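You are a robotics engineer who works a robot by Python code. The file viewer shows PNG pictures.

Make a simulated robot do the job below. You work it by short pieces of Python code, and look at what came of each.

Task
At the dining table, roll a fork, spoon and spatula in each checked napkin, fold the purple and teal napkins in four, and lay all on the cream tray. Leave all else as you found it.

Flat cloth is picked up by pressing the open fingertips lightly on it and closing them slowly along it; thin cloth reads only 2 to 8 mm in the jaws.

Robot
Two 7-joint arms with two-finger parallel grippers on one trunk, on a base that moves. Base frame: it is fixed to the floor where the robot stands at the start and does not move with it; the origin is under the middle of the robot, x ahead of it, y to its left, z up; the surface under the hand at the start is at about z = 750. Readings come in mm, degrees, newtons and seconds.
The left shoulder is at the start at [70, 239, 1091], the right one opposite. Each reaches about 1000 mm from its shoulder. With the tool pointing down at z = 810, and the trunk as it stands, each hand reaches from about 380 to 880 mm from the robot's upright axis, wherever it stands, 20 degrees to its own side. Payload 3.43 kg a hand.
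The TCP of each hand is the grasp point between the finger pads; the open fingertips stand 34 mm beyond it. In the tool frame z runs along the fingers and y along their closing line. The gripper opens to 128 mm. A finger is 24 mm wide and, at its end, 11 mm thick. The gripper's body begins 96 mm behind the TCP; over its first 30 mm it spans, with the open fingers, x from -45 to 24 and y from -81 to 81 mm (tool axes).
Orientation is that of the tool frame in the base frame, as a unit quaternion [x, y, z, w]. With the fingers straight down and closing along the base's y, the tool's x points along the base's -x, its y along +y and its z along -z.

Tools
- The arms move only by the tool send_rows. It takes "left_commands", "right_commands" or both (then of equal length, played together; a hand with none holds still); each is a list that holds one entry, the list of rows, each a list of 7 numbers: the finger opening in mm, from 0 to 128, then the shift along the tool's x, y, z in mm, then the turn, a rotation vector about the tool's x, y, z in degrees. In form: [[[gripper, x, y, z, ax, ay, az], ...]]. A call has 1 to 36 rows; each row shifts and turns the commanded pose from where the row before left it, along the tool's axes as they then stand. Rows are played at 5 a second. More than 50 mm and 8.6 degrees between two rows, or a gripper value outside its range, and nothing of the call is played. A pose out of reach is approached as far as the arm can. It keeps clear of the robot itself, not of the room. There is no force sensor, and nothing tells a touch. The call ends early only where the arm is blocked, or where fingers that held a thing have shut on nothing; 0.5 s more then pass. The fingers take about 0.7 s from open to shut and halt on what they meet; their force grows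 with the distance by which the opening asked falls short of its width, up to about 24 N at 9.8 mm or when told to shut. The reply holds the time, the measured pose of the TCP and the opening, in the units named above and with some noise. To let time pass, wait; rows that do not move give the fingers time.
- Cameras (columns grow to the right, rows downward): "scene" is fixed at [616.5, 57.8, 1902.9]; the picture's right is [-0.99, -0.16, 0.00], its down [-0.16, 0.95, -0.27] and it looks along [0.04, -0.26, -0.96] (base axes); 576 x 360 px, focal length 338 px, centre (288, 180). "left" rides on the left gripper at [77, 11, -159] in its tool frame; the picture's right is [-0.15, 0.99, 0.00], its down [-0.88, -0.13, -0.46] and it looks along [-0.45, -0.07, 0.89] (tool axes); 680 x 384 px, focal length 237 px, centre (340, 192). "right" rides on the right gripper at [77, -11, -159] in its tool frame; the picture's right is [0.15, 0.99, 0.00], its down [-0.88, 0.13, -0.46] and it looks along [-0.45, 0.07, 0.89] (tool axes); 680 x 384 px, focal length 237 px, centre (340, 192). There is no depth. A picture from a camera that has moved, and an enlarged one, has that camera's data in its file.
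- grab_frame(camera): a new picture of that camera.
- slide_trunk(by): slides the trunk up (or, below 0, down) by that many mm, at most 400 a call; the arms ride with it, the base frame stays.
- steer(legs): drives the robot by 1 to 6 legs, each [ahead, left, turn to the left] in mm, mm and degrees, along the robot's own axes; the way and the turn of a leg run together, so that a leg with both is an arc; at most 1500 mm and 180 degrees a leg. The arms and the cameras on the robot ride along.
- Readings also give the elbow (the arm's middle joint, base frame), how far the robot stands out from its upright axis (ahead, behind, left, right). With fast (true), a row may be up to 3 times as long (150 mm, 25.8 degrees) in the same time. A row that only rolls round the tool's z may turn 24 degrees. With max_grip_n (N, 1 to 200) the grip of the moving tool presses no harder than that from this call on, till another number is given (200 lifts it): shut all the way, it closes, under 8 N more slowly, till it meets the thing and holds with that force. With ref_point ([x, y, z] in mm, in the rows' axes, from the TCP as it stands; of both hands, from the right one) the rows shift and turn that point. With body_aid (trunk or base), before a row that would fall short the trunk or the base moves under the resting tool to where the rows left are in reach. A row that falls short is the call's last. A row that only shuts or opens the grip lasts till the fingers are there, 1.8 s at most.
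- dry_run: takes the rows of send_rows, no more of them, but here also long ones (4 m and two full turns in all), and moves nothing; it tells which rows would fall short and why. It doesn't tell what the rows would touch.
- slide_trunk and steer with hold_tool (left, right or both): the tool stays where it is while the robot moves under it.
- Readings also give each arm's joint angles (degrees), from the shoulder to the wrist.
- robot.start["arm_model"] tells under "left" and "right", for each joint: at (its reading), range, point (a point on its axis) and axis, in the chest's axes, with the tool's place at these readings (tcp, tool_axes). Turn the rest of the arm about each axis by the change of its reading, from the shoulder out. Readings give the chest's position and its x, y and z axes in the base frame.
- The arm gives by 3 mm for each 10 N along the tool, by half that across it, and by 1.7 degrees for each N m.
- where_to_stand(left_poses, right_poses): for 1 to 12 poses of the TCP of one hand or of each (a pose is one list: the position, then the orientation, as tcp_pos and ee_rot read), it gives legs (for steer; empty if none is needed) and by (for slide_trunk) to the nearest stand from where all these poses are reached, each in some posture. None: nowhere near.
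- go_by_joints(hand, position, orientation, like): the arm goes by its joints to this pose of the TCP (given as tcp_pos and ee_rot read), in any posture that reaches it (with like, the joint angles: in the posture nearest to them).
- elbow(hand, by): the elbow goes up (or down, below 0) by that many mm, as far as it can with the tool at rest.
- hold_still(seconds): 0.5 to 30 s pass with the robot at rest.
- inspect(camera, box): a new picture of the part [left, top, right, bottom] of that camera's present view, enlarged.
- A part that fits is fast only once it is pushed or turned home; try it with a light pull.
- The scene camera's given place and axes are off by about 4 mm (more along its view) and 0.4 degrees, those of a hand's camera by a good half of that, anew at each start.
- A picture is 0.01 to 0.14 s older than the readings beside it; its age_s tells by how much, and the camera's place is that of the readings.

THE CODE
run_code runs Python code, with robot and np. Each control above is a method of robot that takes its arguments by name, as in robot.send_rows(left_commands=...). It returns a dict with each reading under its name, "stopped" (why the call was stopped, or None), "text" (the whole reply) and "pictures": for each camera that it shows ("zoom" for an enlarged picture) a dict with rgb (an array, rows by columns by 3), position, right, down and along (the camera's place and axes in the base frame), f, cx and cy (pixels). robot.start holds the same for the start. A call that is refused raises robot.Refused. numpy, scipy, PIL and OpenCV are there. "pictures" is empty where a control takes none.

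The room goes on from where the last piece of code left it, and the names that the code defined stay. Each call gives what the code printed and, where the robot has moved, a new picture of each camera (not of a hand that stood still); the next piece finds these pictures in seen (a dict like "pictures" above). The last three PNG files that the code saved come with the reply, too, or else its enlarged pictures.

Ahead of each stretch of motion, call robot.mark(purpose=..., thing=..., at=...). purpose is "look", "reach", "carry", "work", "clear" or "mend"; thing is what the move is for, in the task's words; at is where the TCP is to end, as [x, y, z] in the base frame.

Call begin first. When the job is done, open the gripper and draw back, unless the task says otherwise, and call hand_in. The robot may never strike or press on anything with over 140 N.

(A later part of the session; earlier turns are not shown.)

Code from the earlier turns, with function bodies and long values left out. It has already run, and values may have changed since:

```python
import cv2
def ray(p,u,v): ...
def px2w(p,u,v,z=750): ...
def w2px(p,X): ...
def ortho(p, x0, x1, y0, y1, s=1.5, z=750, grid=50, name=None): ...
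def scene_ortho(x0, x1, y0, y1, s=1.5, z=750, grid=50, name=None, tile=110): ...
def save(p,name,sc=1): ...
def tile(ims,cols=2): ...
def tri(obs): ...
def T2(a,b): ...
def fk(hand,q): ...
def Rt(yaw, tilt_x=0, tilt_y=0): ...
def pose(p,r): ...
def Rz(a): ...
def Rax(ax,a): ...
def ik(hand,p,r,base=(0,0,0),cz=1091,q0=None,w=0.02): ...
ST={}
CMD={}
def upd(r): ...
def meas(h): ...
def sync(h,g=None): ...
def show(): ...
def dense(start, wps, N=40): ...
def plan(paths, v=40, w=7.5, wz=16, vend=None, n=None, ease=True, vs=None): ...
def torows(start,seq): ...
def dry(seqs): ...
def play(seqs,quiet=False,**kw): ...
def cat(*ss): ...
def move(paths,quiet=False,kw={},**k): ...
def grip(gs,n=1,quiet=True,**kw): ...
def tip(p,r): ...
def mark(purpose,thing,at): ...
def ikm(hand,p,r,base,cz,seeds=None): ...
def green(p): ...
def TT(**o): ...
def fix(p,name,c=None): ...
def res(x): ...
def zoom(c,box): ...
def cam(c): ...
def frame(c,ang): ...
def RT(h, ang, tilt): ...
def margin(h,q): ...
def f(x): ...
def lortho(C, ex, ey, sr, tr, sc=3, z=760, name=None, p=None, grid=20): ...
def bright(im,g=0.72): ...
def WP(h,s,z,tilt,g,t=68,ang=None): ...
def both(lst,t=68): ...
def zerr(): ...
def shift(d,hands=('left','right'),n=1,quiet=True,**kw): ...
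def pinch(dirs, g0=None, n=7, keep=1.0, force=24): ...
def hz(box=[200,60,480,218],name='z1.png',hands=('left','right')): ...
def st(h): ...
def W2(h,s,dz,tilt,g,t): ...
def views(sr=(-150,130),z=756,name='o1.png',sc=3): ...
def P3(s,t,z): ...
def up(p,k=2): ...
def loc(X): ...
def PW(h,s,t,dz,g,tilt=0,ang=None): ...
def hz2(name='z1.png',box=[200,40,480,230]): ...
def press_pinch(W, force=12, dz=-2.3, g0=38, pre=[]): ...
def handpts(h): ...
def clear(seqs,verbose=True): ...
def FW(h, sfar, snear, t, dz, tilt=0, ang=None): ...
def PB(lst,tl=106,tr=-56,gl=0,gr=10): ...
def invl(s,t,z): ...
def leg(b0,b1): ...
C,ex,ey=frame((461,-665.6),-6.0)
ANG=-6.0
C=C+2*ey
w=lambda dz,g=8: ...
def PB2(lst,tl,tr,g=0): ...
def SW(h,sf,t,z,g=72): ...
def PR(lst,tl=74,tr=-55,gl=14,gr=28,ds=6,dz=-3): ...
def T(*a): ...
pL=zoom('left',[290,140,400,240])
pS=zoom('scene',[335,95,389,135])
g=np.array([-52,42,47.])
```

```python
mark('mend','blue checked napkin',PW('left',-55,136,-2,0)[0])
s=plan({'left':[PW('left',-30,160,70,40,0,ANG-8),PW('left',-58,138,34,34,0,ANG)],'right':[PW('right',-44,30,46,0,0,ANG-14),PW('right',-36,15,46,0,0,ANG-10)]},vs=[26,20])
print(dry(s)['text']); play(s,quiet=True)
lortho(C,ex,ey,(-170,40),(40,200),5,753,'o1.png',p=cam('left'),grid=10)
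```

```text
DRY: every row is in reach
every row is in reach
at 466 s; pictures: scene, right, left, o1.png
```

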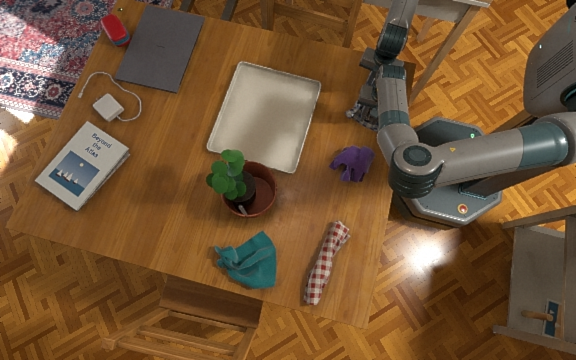

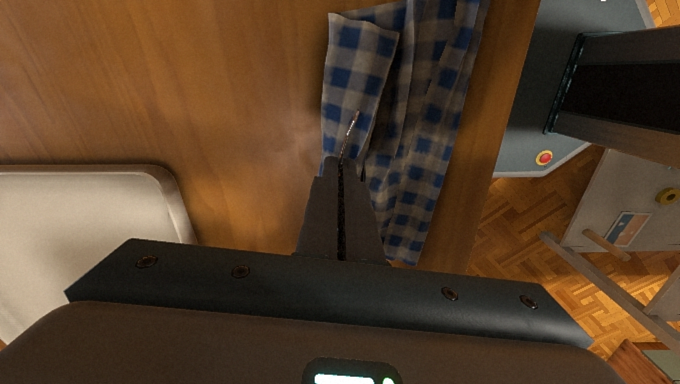

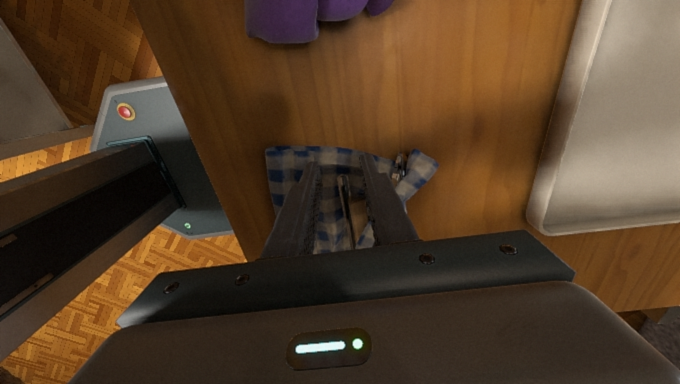

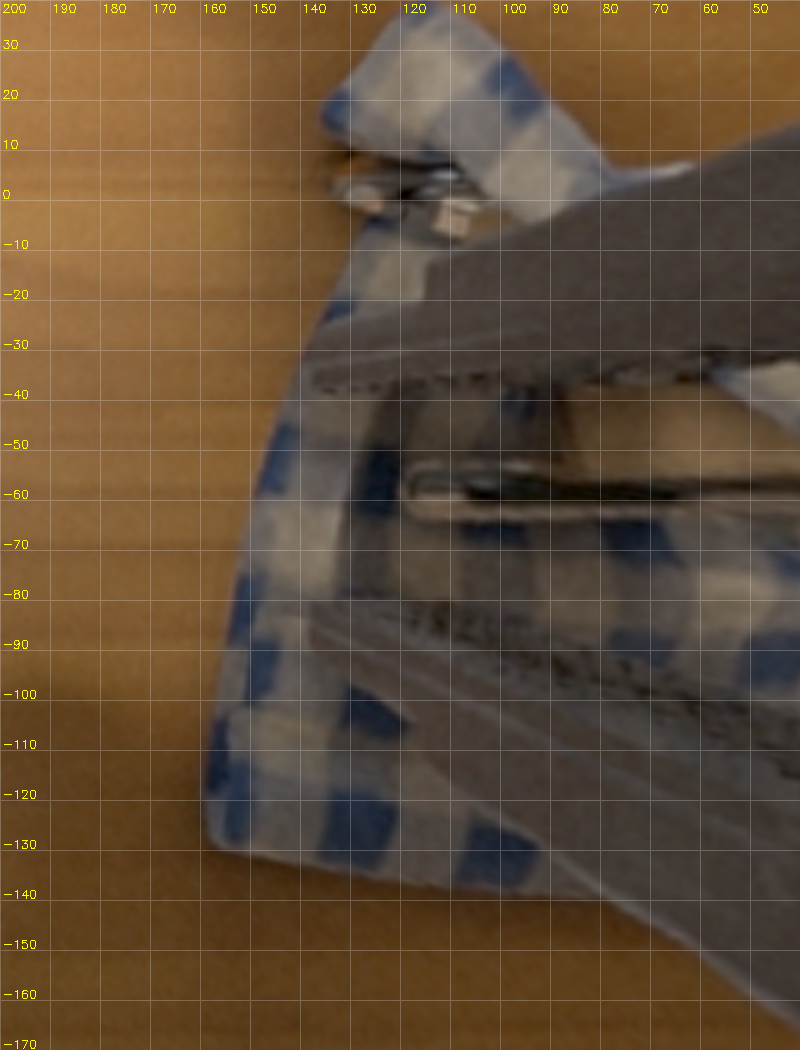

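```python
press_pinch({'left':(-55,137,ANG-14)},24,-2.3,34)
if ST['left_opening']>1:
    mark('mend','spoon',PW('right',-45,-70,44,0,0,ANG-5)[0])
    move({'right':[PW('right',-42,-55,44,0,0,ANG-6)]},v=14,quiet=True,kw={'max_grip_n':24}); print(ST['left_opening'],ST['right_opening'],loc(np.array(ST['left_tcp_pos'])),loc(np.array(ST['right_tcp_pos'])))
pL=zoom('left',[280,120,480,262]); pS=zoom('scene',[335,70,415,135])
save(tile([bright(pL['rgb']),bright(pS['rgb'])]),'a.png')
```

```text
{'left': (np.float64(751.6), np.float64(2.4)), 'right': (np.float64(794.1), np.float64(-0.1))} 2.3 2.0
2.0 1.7 [-54.1 134.3  35.7] [-43.7 -52.7  76. ]
at 477 s; pictures: scene, right, left, a.png
```

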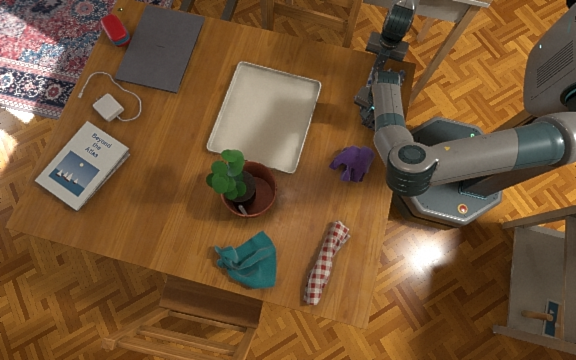

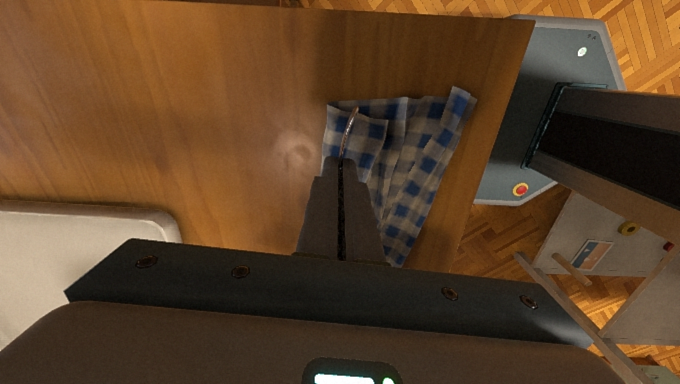

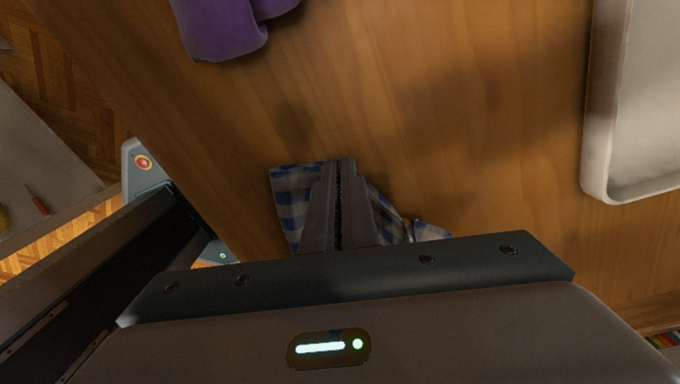

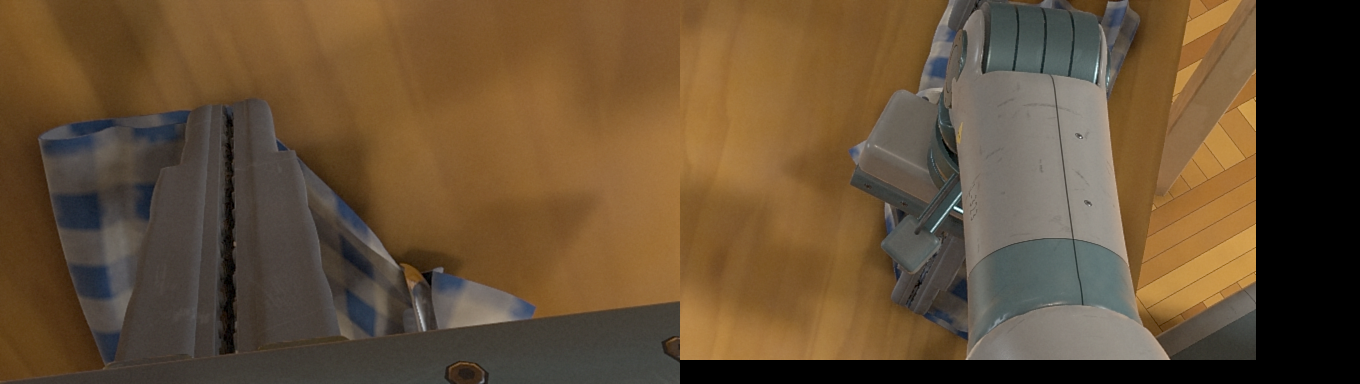

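```python
move({'right':[PW('right',-42,-71,44,0,0,ANG-6)]},v=6,quiet=True); print(ST['left_opening'],ST['right_opening'],loc(np.array(ST['left_tcp_pos'])),loc(np.array(ST['right_tcp_pos'])))
pL=zoom('left',[280,120,480,262]); pR=zoom('right',[270,80,470,262])
save(tile([bright(pL['rgb']),bright(pR['rgb'])]),'a.png')
```

```text
2.0 2.0 [-53.9 133.9  35.6] [-43.7 -67.9  76.2]
at 482 s; pictures: scene, right, a.png
```

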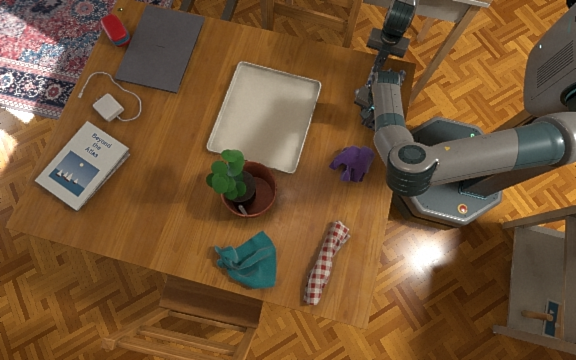

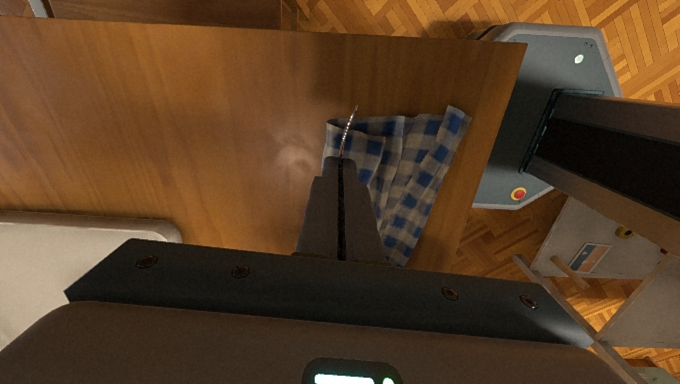

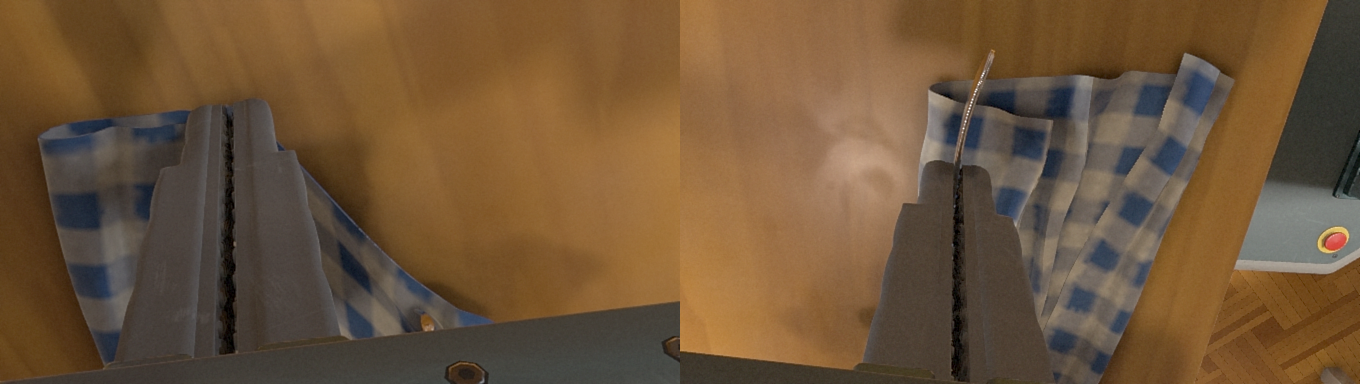

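```python
move({'right':[PW('right',-42,-91,50,0,0,ANG-6)]},v=6,quiet=True); print(ST['left_opening'],ST['right_opening'],loc(np.array(ST['left_tcp_pos'])),loc(np.array(ST['right_tcp_pos'])))
pL=zoom('left',[280,120,480,262]); pR=zoom('right',[270,80,470,262])
save(tile([bright(pL['rgb']),bright(pR['rgb'])]),'a.png')
save(bright(zoom('scene',[335,60,415,135])['rgb']),'b.png')
```

```text
2.0 2.0 [-53.5 131.5  35.7] [-44.1 -86.9  81. ]
at 487 s; pictures: scene, right, a.png, b.png
```

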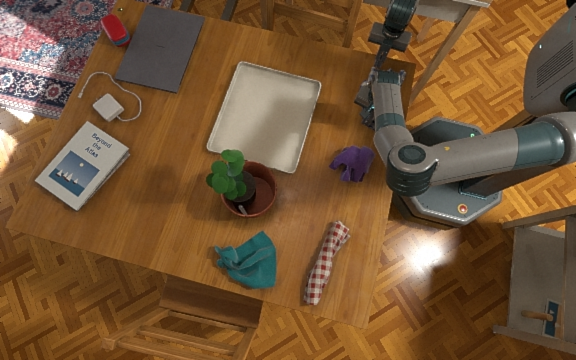

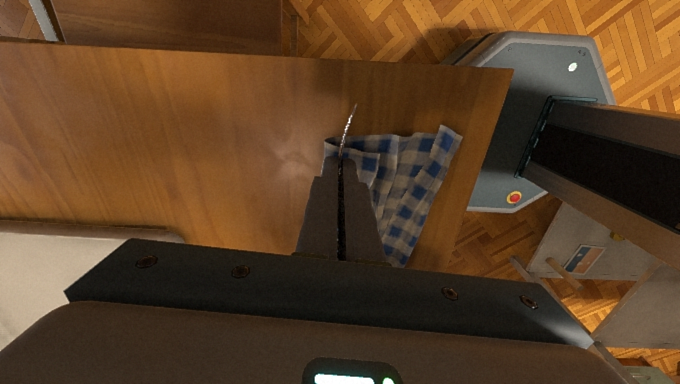

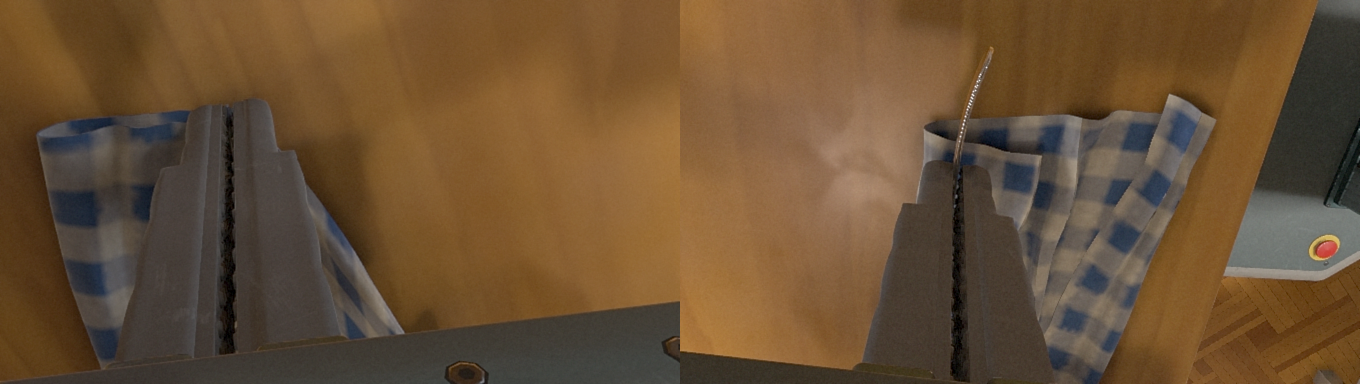

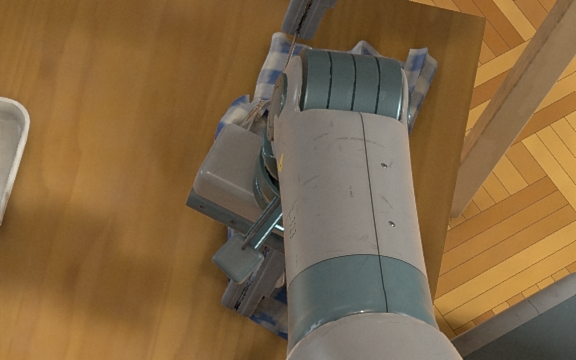

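```python
move({'right':[PW('right',-30,-10,50,0,0,ANG-8)]},v=18,quiet=True); print(ST['left_opening'],ST['right_opening'],loc(np.array(ST['left_tcp_pos'])),loc(np.array(ST['right_tcp_pos'])))
pL=zoom('left',[370,130,480,245]); 
save(bright(pL['rgb']),'a.png')
save(bright(zoom('scene',[335,80,395,135])['rgb']),'b.png')
```

```text
2.0 1.7 [-54.3 135.4  35.4] [-30.7 -10.2  81.6]
at 493 s; pictures: scene, right, left, a.png, b.png
```

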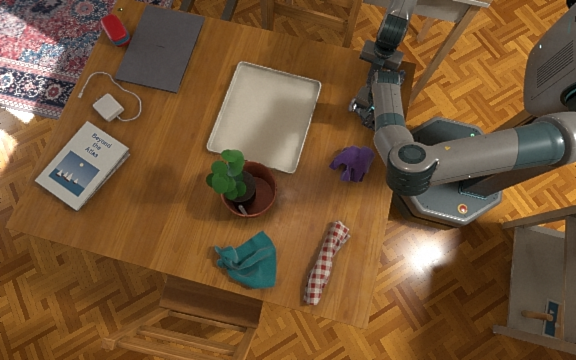

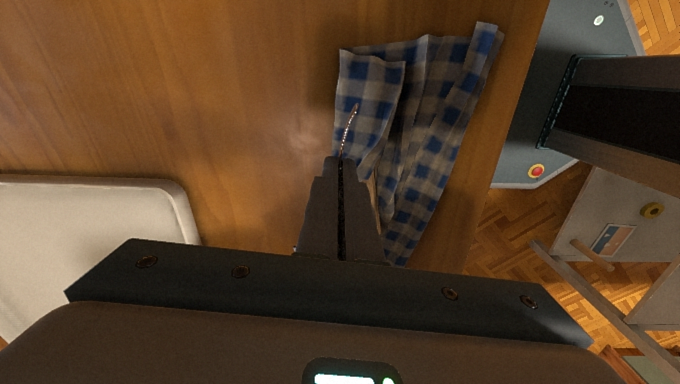

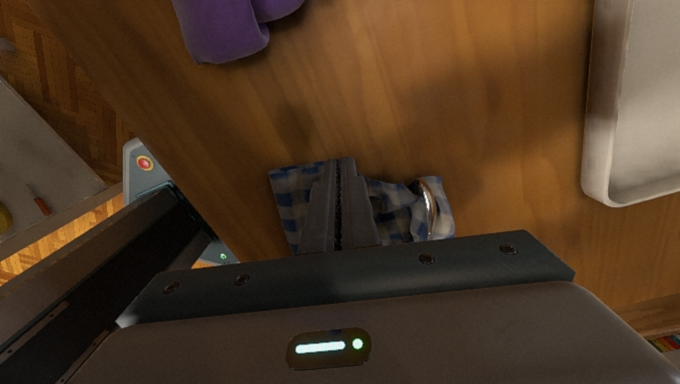

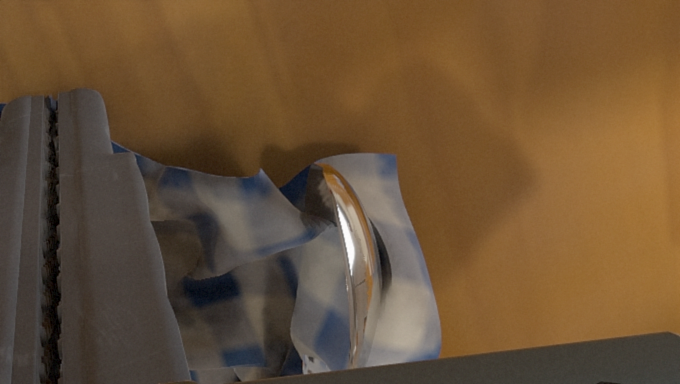

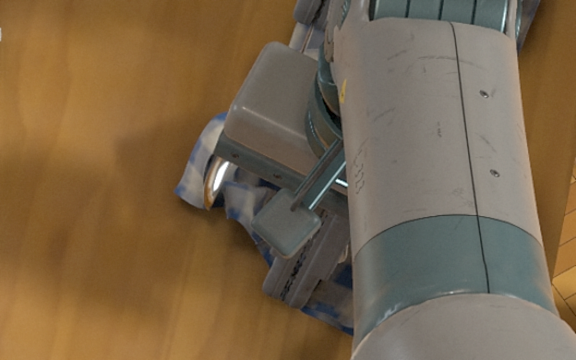

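```python
mark('mend','spoon',PW('right',-125,-20,60,0,0,ANG+8)[0])
move({'right':[PW('right',-45,-22,60,0,0,ANG-4),PW('right',-118,-22,60,0,0,ANG+6)]},v=14,quiet=True); print(ST['left_opening'],ST['right_opening'],loc(np.array(ST['left_tcp_pos'])),loc(np.array(ST['right_tcp_pos'])))
pL=zoom('left',[220,140,420,265]); pR=zoom('right',[230,80,430,262])
save(tile([bright(pL['rgb']),bright(pR['rgb'])]),'a.png')
```

```text
2.0 1.7 [-54.3 135.5  35.5] [-118.   -21.5   92.2]
at 495 s; pictures: scene, right, a.png
```

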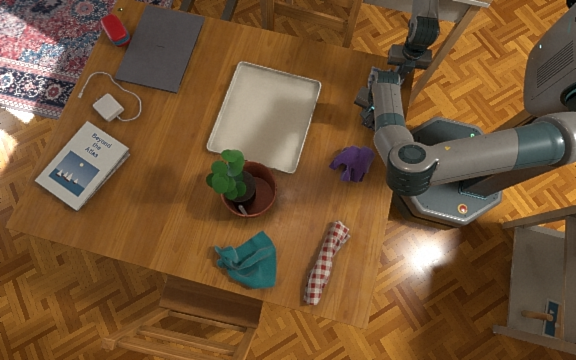

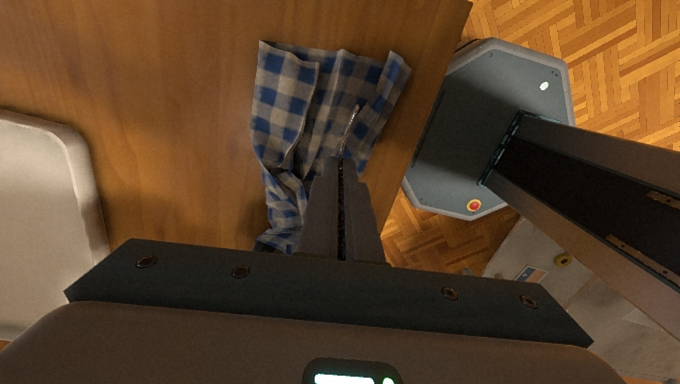

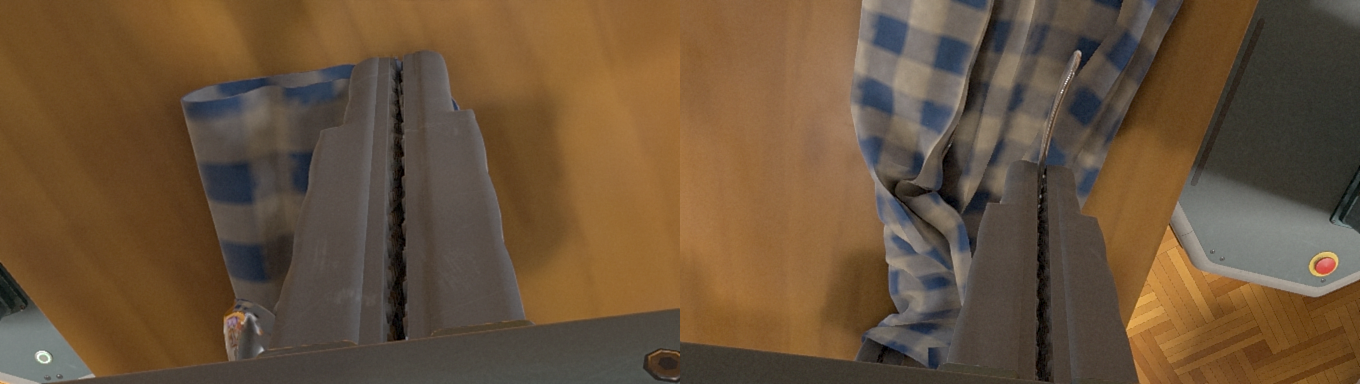

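```python
move({'right':[PW('right',-150,-16,78,0,0,ANG+8)]},v=12,quiet=True); print(ST['left_opening'],ST['right_opening'],loc(np.array(ST['left_tcp_pos'])),loc(np.array(ST['right_tcp_pos'])))
pL=zoom('left',[180,150,380,275]); pR=zoom('right',[230,80,430,262])
save(tile([bright(pL['rgb']),bright(pR['rgb'])]),'a.png')
```

```text
2.0 1.7 [-54.5 135.5  35.5] [-150.3  -15.   109.8]
at 500 s; pictures: scene, right, a.png
```

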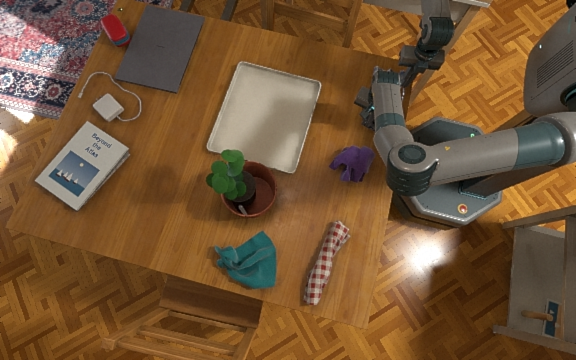

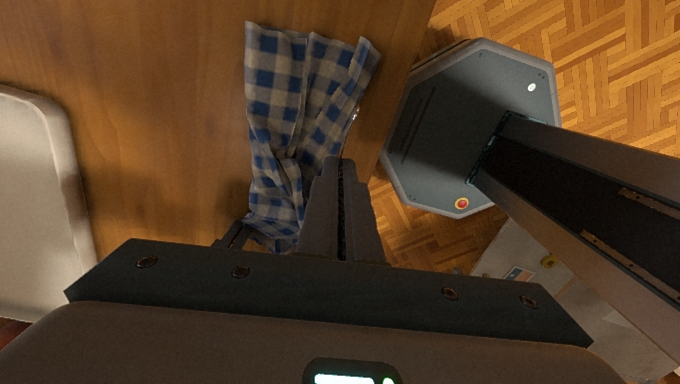

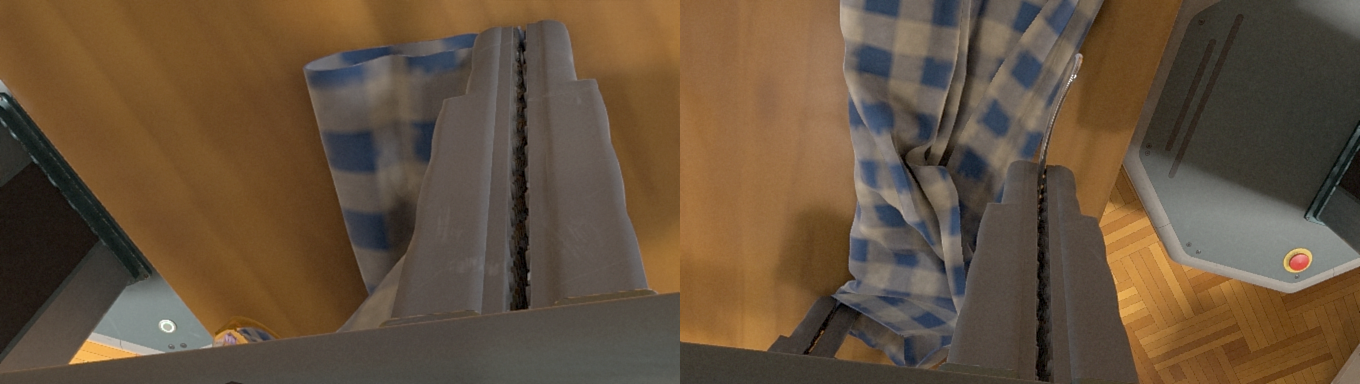

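```python
mark('mend','spoon',PW('right',60,-70,70,0,0,ANG)[0])
s=plan({'right':[PW('right',-140,-70,92,0,0,ANG+6),PW('right',-40,-90,92,0,0,ANG+3),PW('right',70,-70,72,0,0,ANG)]},vs=[16,28,28]); clear(s)
play(s,quiet=True); print(ST['left_opening'],ST['right_opening'])
save(bright(zoom('scene',[310,55,420,140])['rgb']),'b.png')
```

```text
{'right': {'pot': 479, 'leaves': 489, 'body_z': 200}}
2.0 1.7
at 503 s; pictures: scene, right, b.png
```

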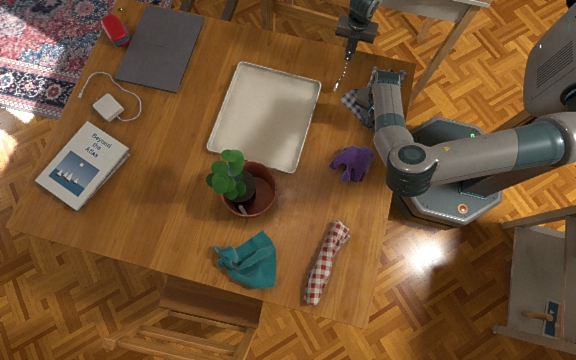

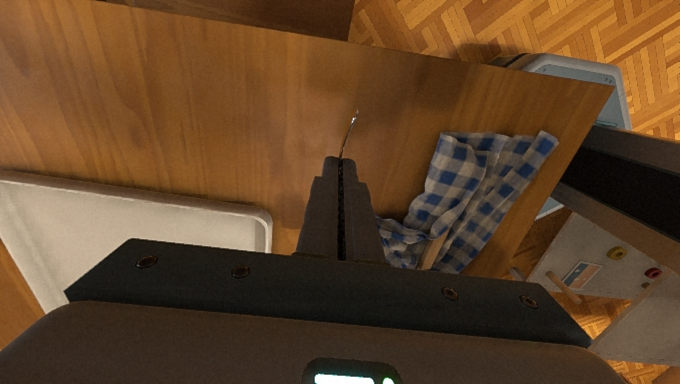

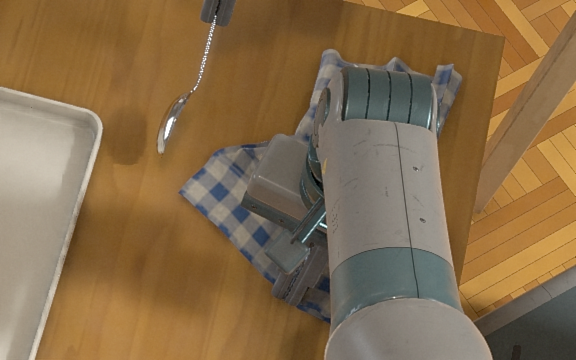

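```python
A=ANG-50
mark('mend','spoon',PW('right',185,-98,15,0,-35,A)[0])
s=plan({'right':[PW('right',160,-96,50,0,-22,ANG-36),PW('right',185,-98,28,0,-33,A),PW('right',185,-98,15,0,-35,A)]},vs=[26,14,6])
print(dry(s)['text']); play(s,quiet=True); print(zerr())
s=plan({'right':[PW('right',185,-98,16,16,-35,A),PW('right',192,-102,40,22,-28,A),PW('right',110,-100,85,30,0,ANG-10)],
        'left':[PW('left',-55,137,1,24,0,ANG-14),PW('left',-62,137,30,28,0,ANG-10),PW('left',-150,120,90,36,8,ANG)]},vs=[1,14,30])
print([round(x[2]) for x in s['right']],dry(s)['text']); play(s,quiet=True)
lortho(C,ex,ey,(-210,110),(-160,200),3.2,756,'o1.png')
```

```text
DRY: right hand would fall short: row 7, 8, 9, 10, 11 (row 7: the arm is stretched; short by 14.0 mm and 6.0 degrees; no clear posture reaches the last pose from here; it does with the base 100.0 mm ahead and 0.0 to the left and the trunk moved by -150.0; it does with the tool turned by [-8.0, -26.0, -12.0] degrees about the base axes; with body_aid the robot looks for a place from which the rows are in reach)
right hand would fall short: row 7, 8, 9, 10, 11 (row 7: the arm is stretched; short by 14.0 mm and 6.0 degrees; no clear posture reaches the last pose from here; it does with the base 100.0 mm ahead and 0.0 to the left and the trunk moved by -150.0; it does with the tool turned by [-8.0, -26.0, -12.0] degrees about the base axes; with body_aid the robot looks for a place from which the rows are in reach)
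{'left': (np.float64(751.4), np.float64(2.2)), 'right': (np.float64(795.5), np.float64(38.4))}
DRY: every row is in reach
[3, 8, 12, 17, 19, 22, 23, 25, 26, 27, 28, 30, 30] every row is in reach
at 510 s; pictures: scene, right, left, o1.png
```

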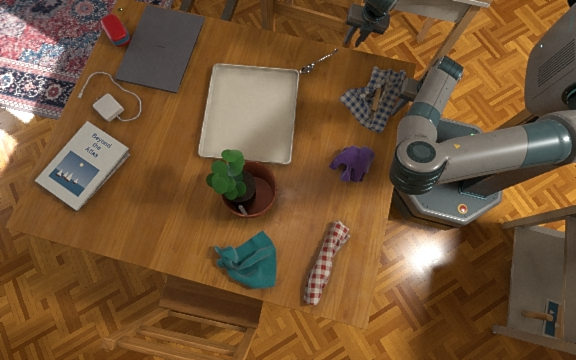

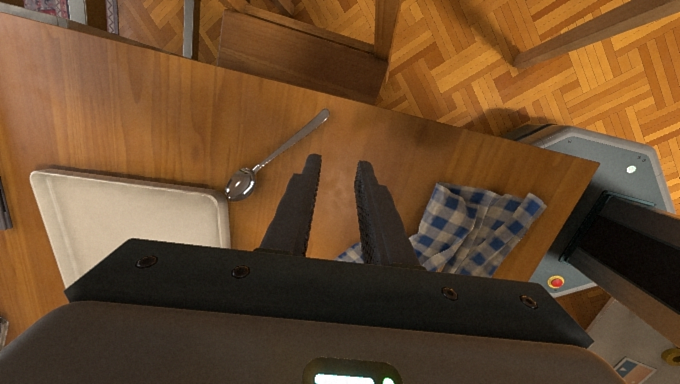

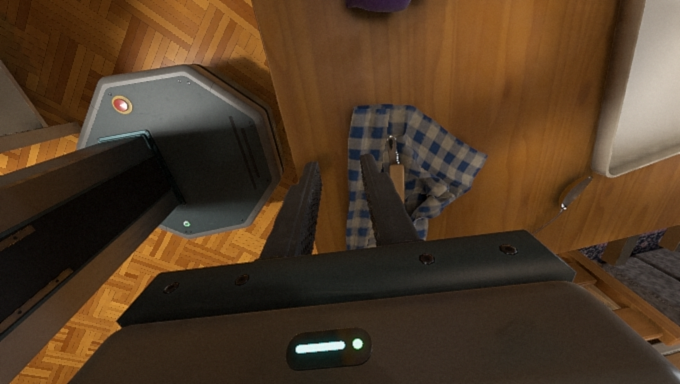

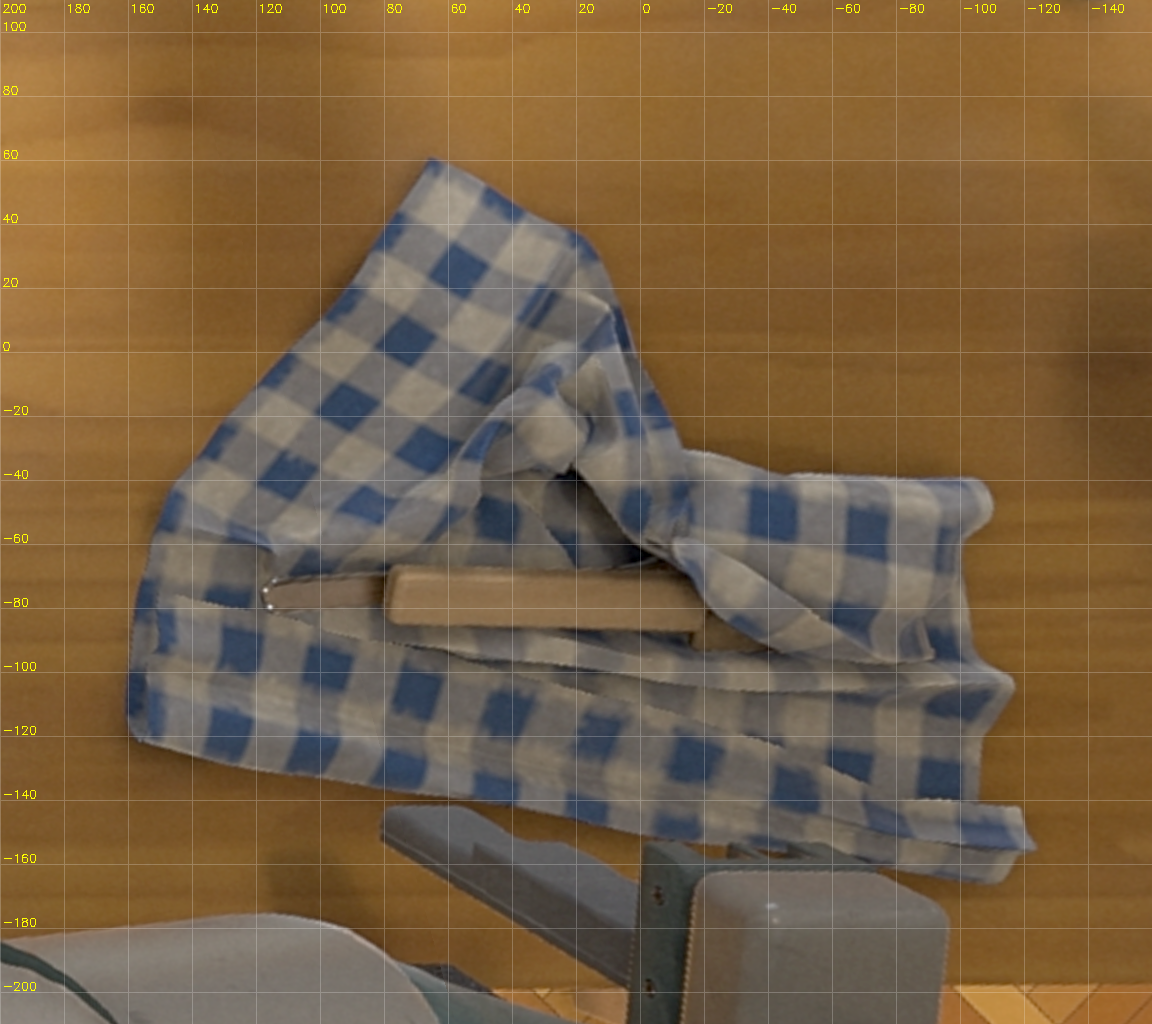

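```python
def ok(s,**kw):
    import io,contextlib
    with contextlib.redirect_stdout(io.StringIO()): d=dry(s)
    t=d['text'] if isinstance(d,dict) else str(d)
    if 'short' in t or 'every row is in reach' not in t: print(t); raise RuntimeError('not in reach')
    return s
def go(paths,quiet=True,kw={},**k):
    s=plan(paths,**k); ok(s); play(s,quiet=quiet,**kw); return s
p0=fix(robot.start['pictures']['scene'],'scene'); p1=cam('scene')
a=ortho(p0,520,1080,-800,-60,1.2,778,50); b=scene_ortho(520,1080,-800,-60,1.2,778,50)
save(a,'a.png'); save(b,'b.png')
c0=cv2.resize(p0['rgb'][130:230,190:300],None,fx=6,fy=6,interpolation=cv2.INTER_CUBIC); c1=cv2.resize(p1['rgb'][130:230,190:300],None,fx=6,fy=6,interpolation=cv2.INTER_CUBIC)
save(tile([c0,c1]),'c.png')
```

```text
at 510 s; pictures: a.png, b.png, c.png
```

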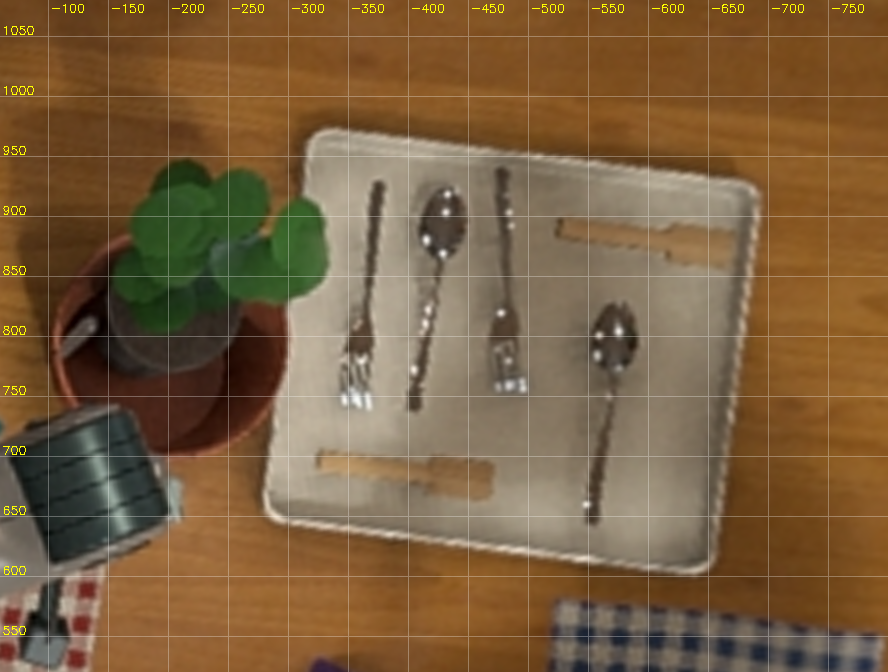

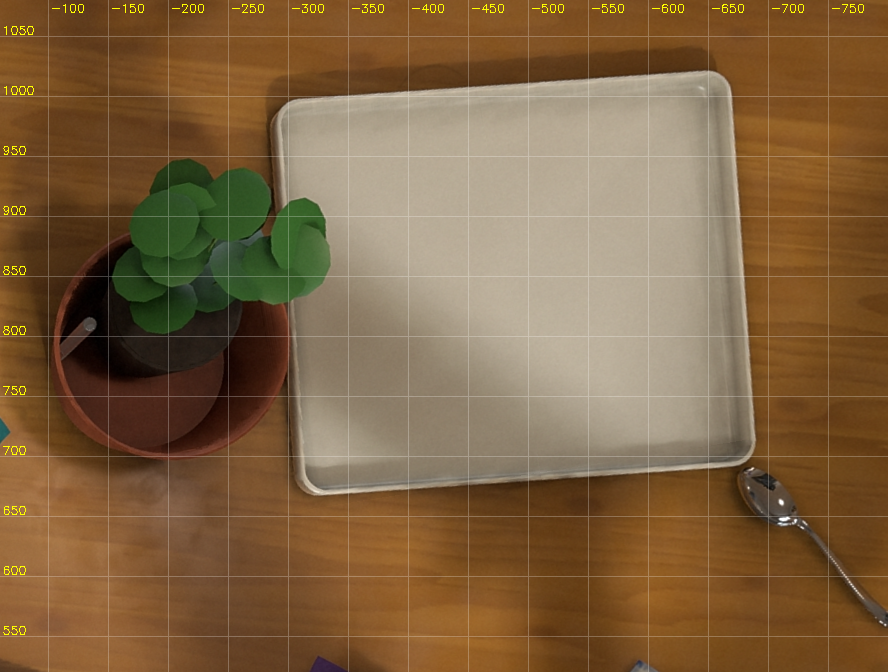

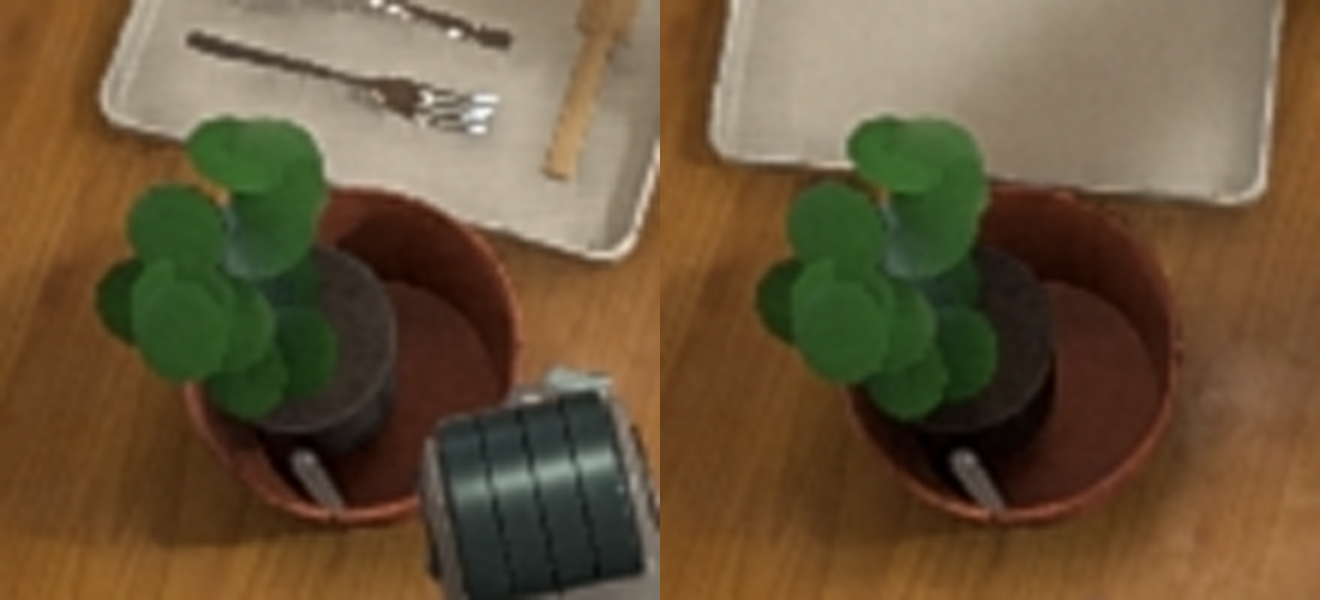

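```python
pL=zoom('left',[360,120,460,235]); pS=zoom('scene',[358,75,402,128])
save(tile([bright(pL['rgb']),bright(pS['rgb'])]),'a.png')
```

```text
at 510 s; pictures: a.png
```

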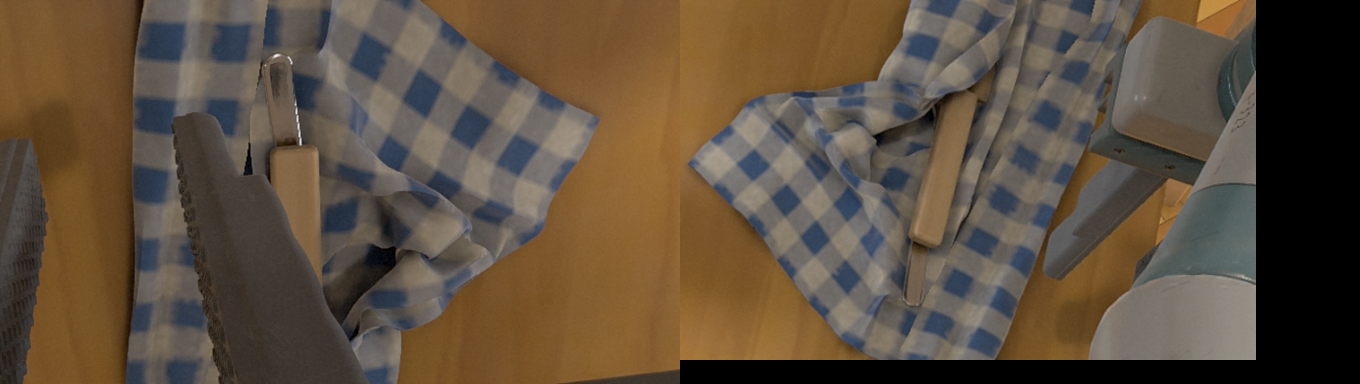

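```python
a=T((pL,294,149),(pS,246,238)); f=T((pL,277,54),(pS,233,304))
print([loc(px2w(pS,281,96,z)).round(1) for z in (762,770)])
mark('mend','spatula',PW('left',-76.5,28,14,32)[0])
go({'left':[PW('left',-95,50,60,32,2),PW('left',-76.5,28,36,32,0)]},vs=[30,16])
lortho(C,ex,ey,(-130,-20),(-80,130),5,750+a[2],'o1.png',p=cam('left'),grid=10)
```

```text
[-74.4  83.6  19.2] [0.5 0.5]
[-76.4 118.3  10. ] [0.4 0.4]
[array([-76.9, -12.4,  12. ]), array([-75.8,  -7.1,  20. ])]
at 512 s; pictures: scene, left, o1.png
```

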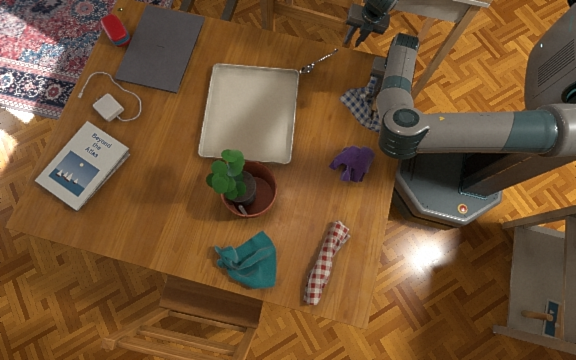

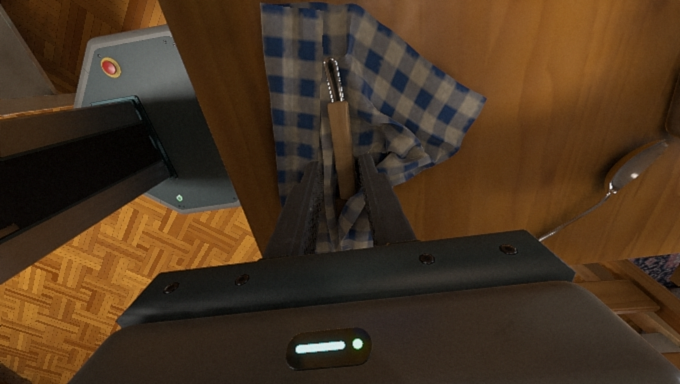

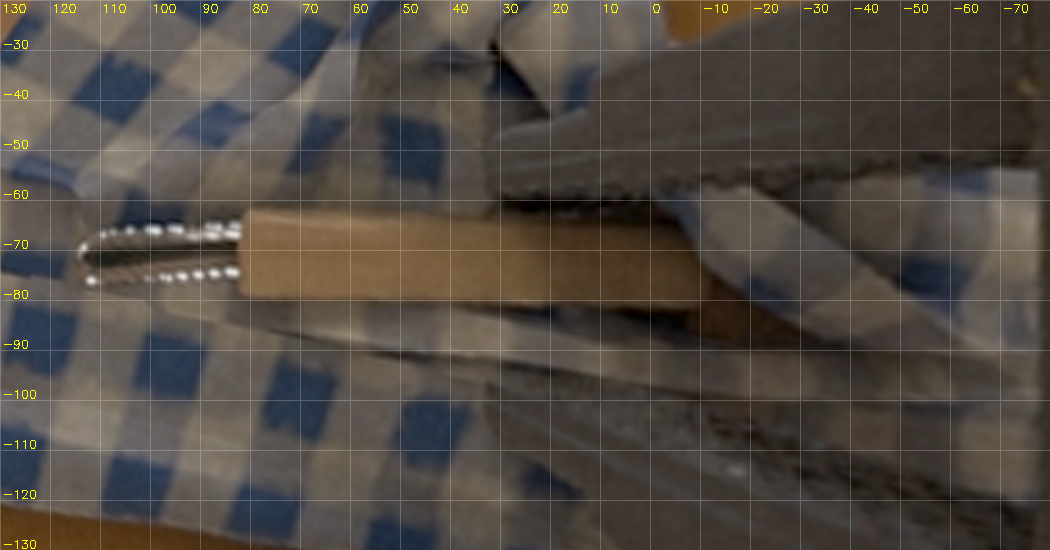

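```python
go({'left':[PW('left',-73,28,22,27,0,ANG-1.5),PW('left',-73,28,12,27,0,ANG-1.5)]},vs=[12,5]); print(zerr())
grip({'left':4},n=5,max_grip_n=12); print(ST['left_opening'])
mark('mend','spatula',PW('left',-70,90,45,4)[0])
go({'left':[PW('left',-73,32,17,4,0,ANG-1.5),PW('left',-72,75,26,4,0,ANG-1.5),PW('left',-65,100,50,4,0,ANG-1.5)]},vs=[5,12,16]); print(ST['left_opening'])
save(tile([bright(zoom('left',[240,40,480,262])['rgb']),bright(zoom('right',[340,150,580,280])['rgb'])]),'a.png')
```

```text
{'left': (np.float64(763.9), np.float64(0.4)), 'right': (np.float64(855.2), np.float64(22.0))}
18.2
18.2
at 518 s; pictures: scene, left, a.png
```

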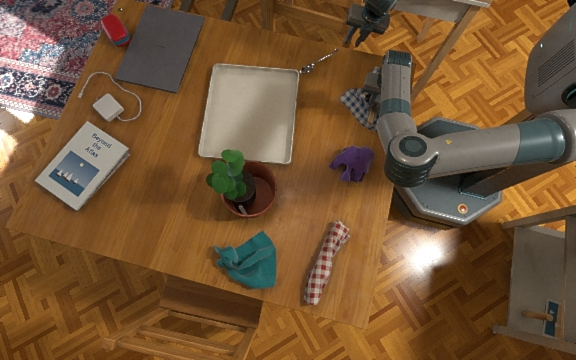

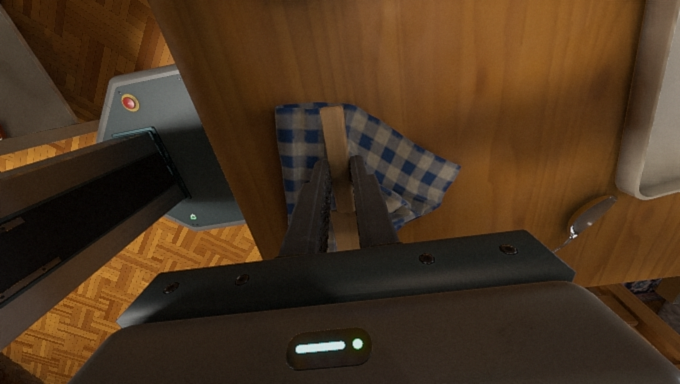

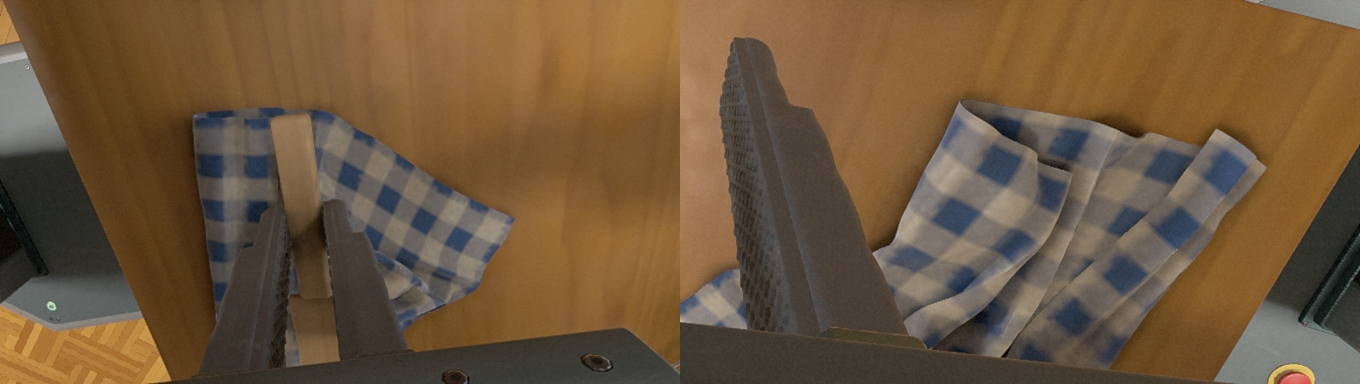

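```python
sync('right'); print(loc(CMD['right'][0]),CMD['right'][1].as_matrix().round(2))
mark('mend','spatula',PW('left',140,150,3.5,4)[0])
go({'left':[PW('left',60,135,52,4),PW('left',138,150,24,4),PW('left',140,150,8,4),PW('left',140,150,3.5,4)]},vs=[34,26,10,4]); print(zerr())
mark('mend','fork',PW('left',-70,40,40,22)[0])
s=go({'left':[PW('left',140,150,3.5,30),PW('left',136,148,26,30),PW('left',20,90,58,26),PW('left',-70,40,42,22)]},vs=[1,14,36,22])
pL=zoom('left',[280,50,420,262]); pR=zoom('right',[400,170,540,275])
save(tile([bright(pL['rgb']),bright(pR['rgb'])]),'a.png')
lortho(C,ex,ey,(-130,-20),(-80,130),5,760,'o1.png',p=cam('left'),grid=10)
```

```text
[  65.4 -103.1  139.2] [[-0.03 -0.98  0.18]
 [-0.99  0.   -0.15]
 [ 0.15 -0.18 -0.97]]
{'left': (np.float64(756.3), np.float64(1.3)), 'right': (np.float64(855.5), np.float64(0.3))}
at 523 s; pictures: scene, left, a.png, o1.png
```

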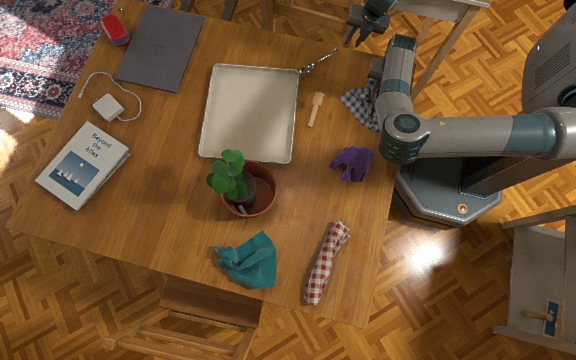

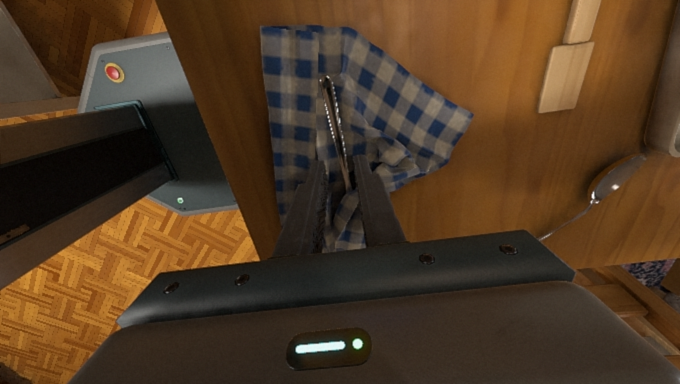

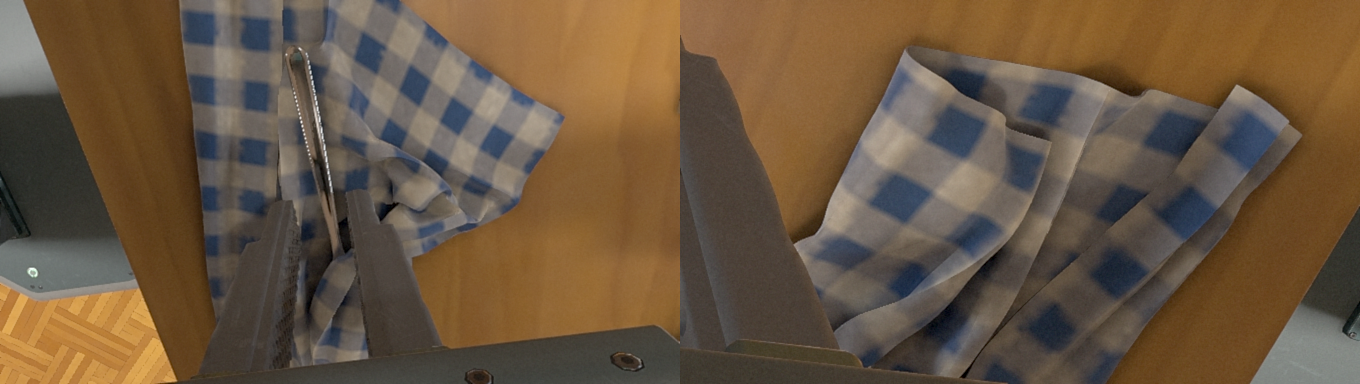

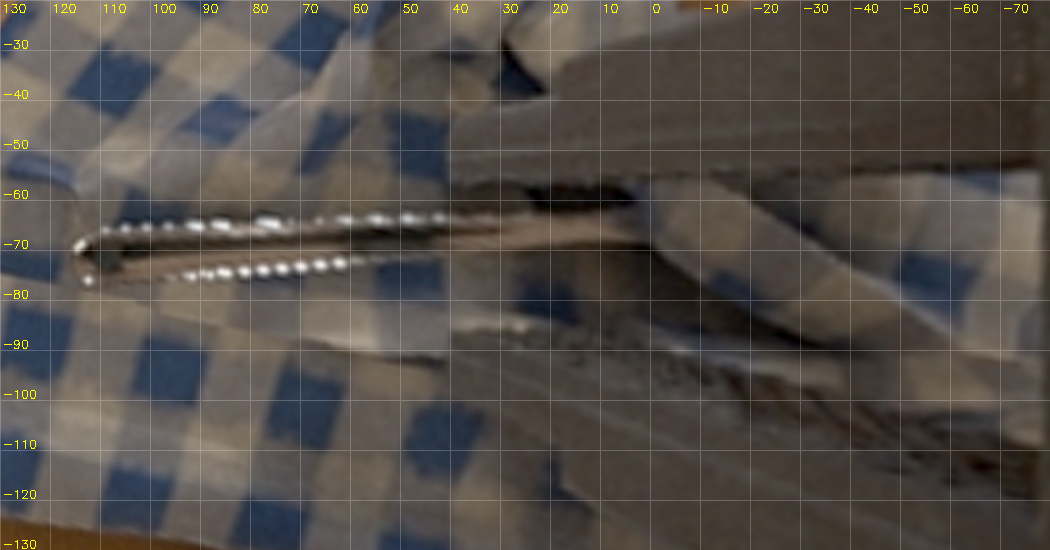

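```python
A=ANG+3
go({'left':[PW('left',-66.3,28,20,16,0,A),PW('left',-66.3,28,8,16,0,A),PW('left',-66.3,28,3,16,0,A)]},vs=[16,8,4]); print(zerr())
grip({'left':0},n=5,max_grip_n=12); print(ST['left_opening'])
go({'left':[PW('left',-66.5,32,8,0,0,A),PW('left',-69,80,16,0,0,A)]},vs=[5,11]); print(ST['left_opening'])
save(tile([bright(zoom('left',[240,40,480,262])['rgb']),bright(zoom('right',[340,150,580,280])['rgb'])]),'a.png')
```

```text
{'left': (np.float64(755.3), np.float64(0.8)), 'right': (np.float64(854.7), np.float64(-0.5))}
6.9
6.9
at 533 s; pictures: scene, left, a.png
```

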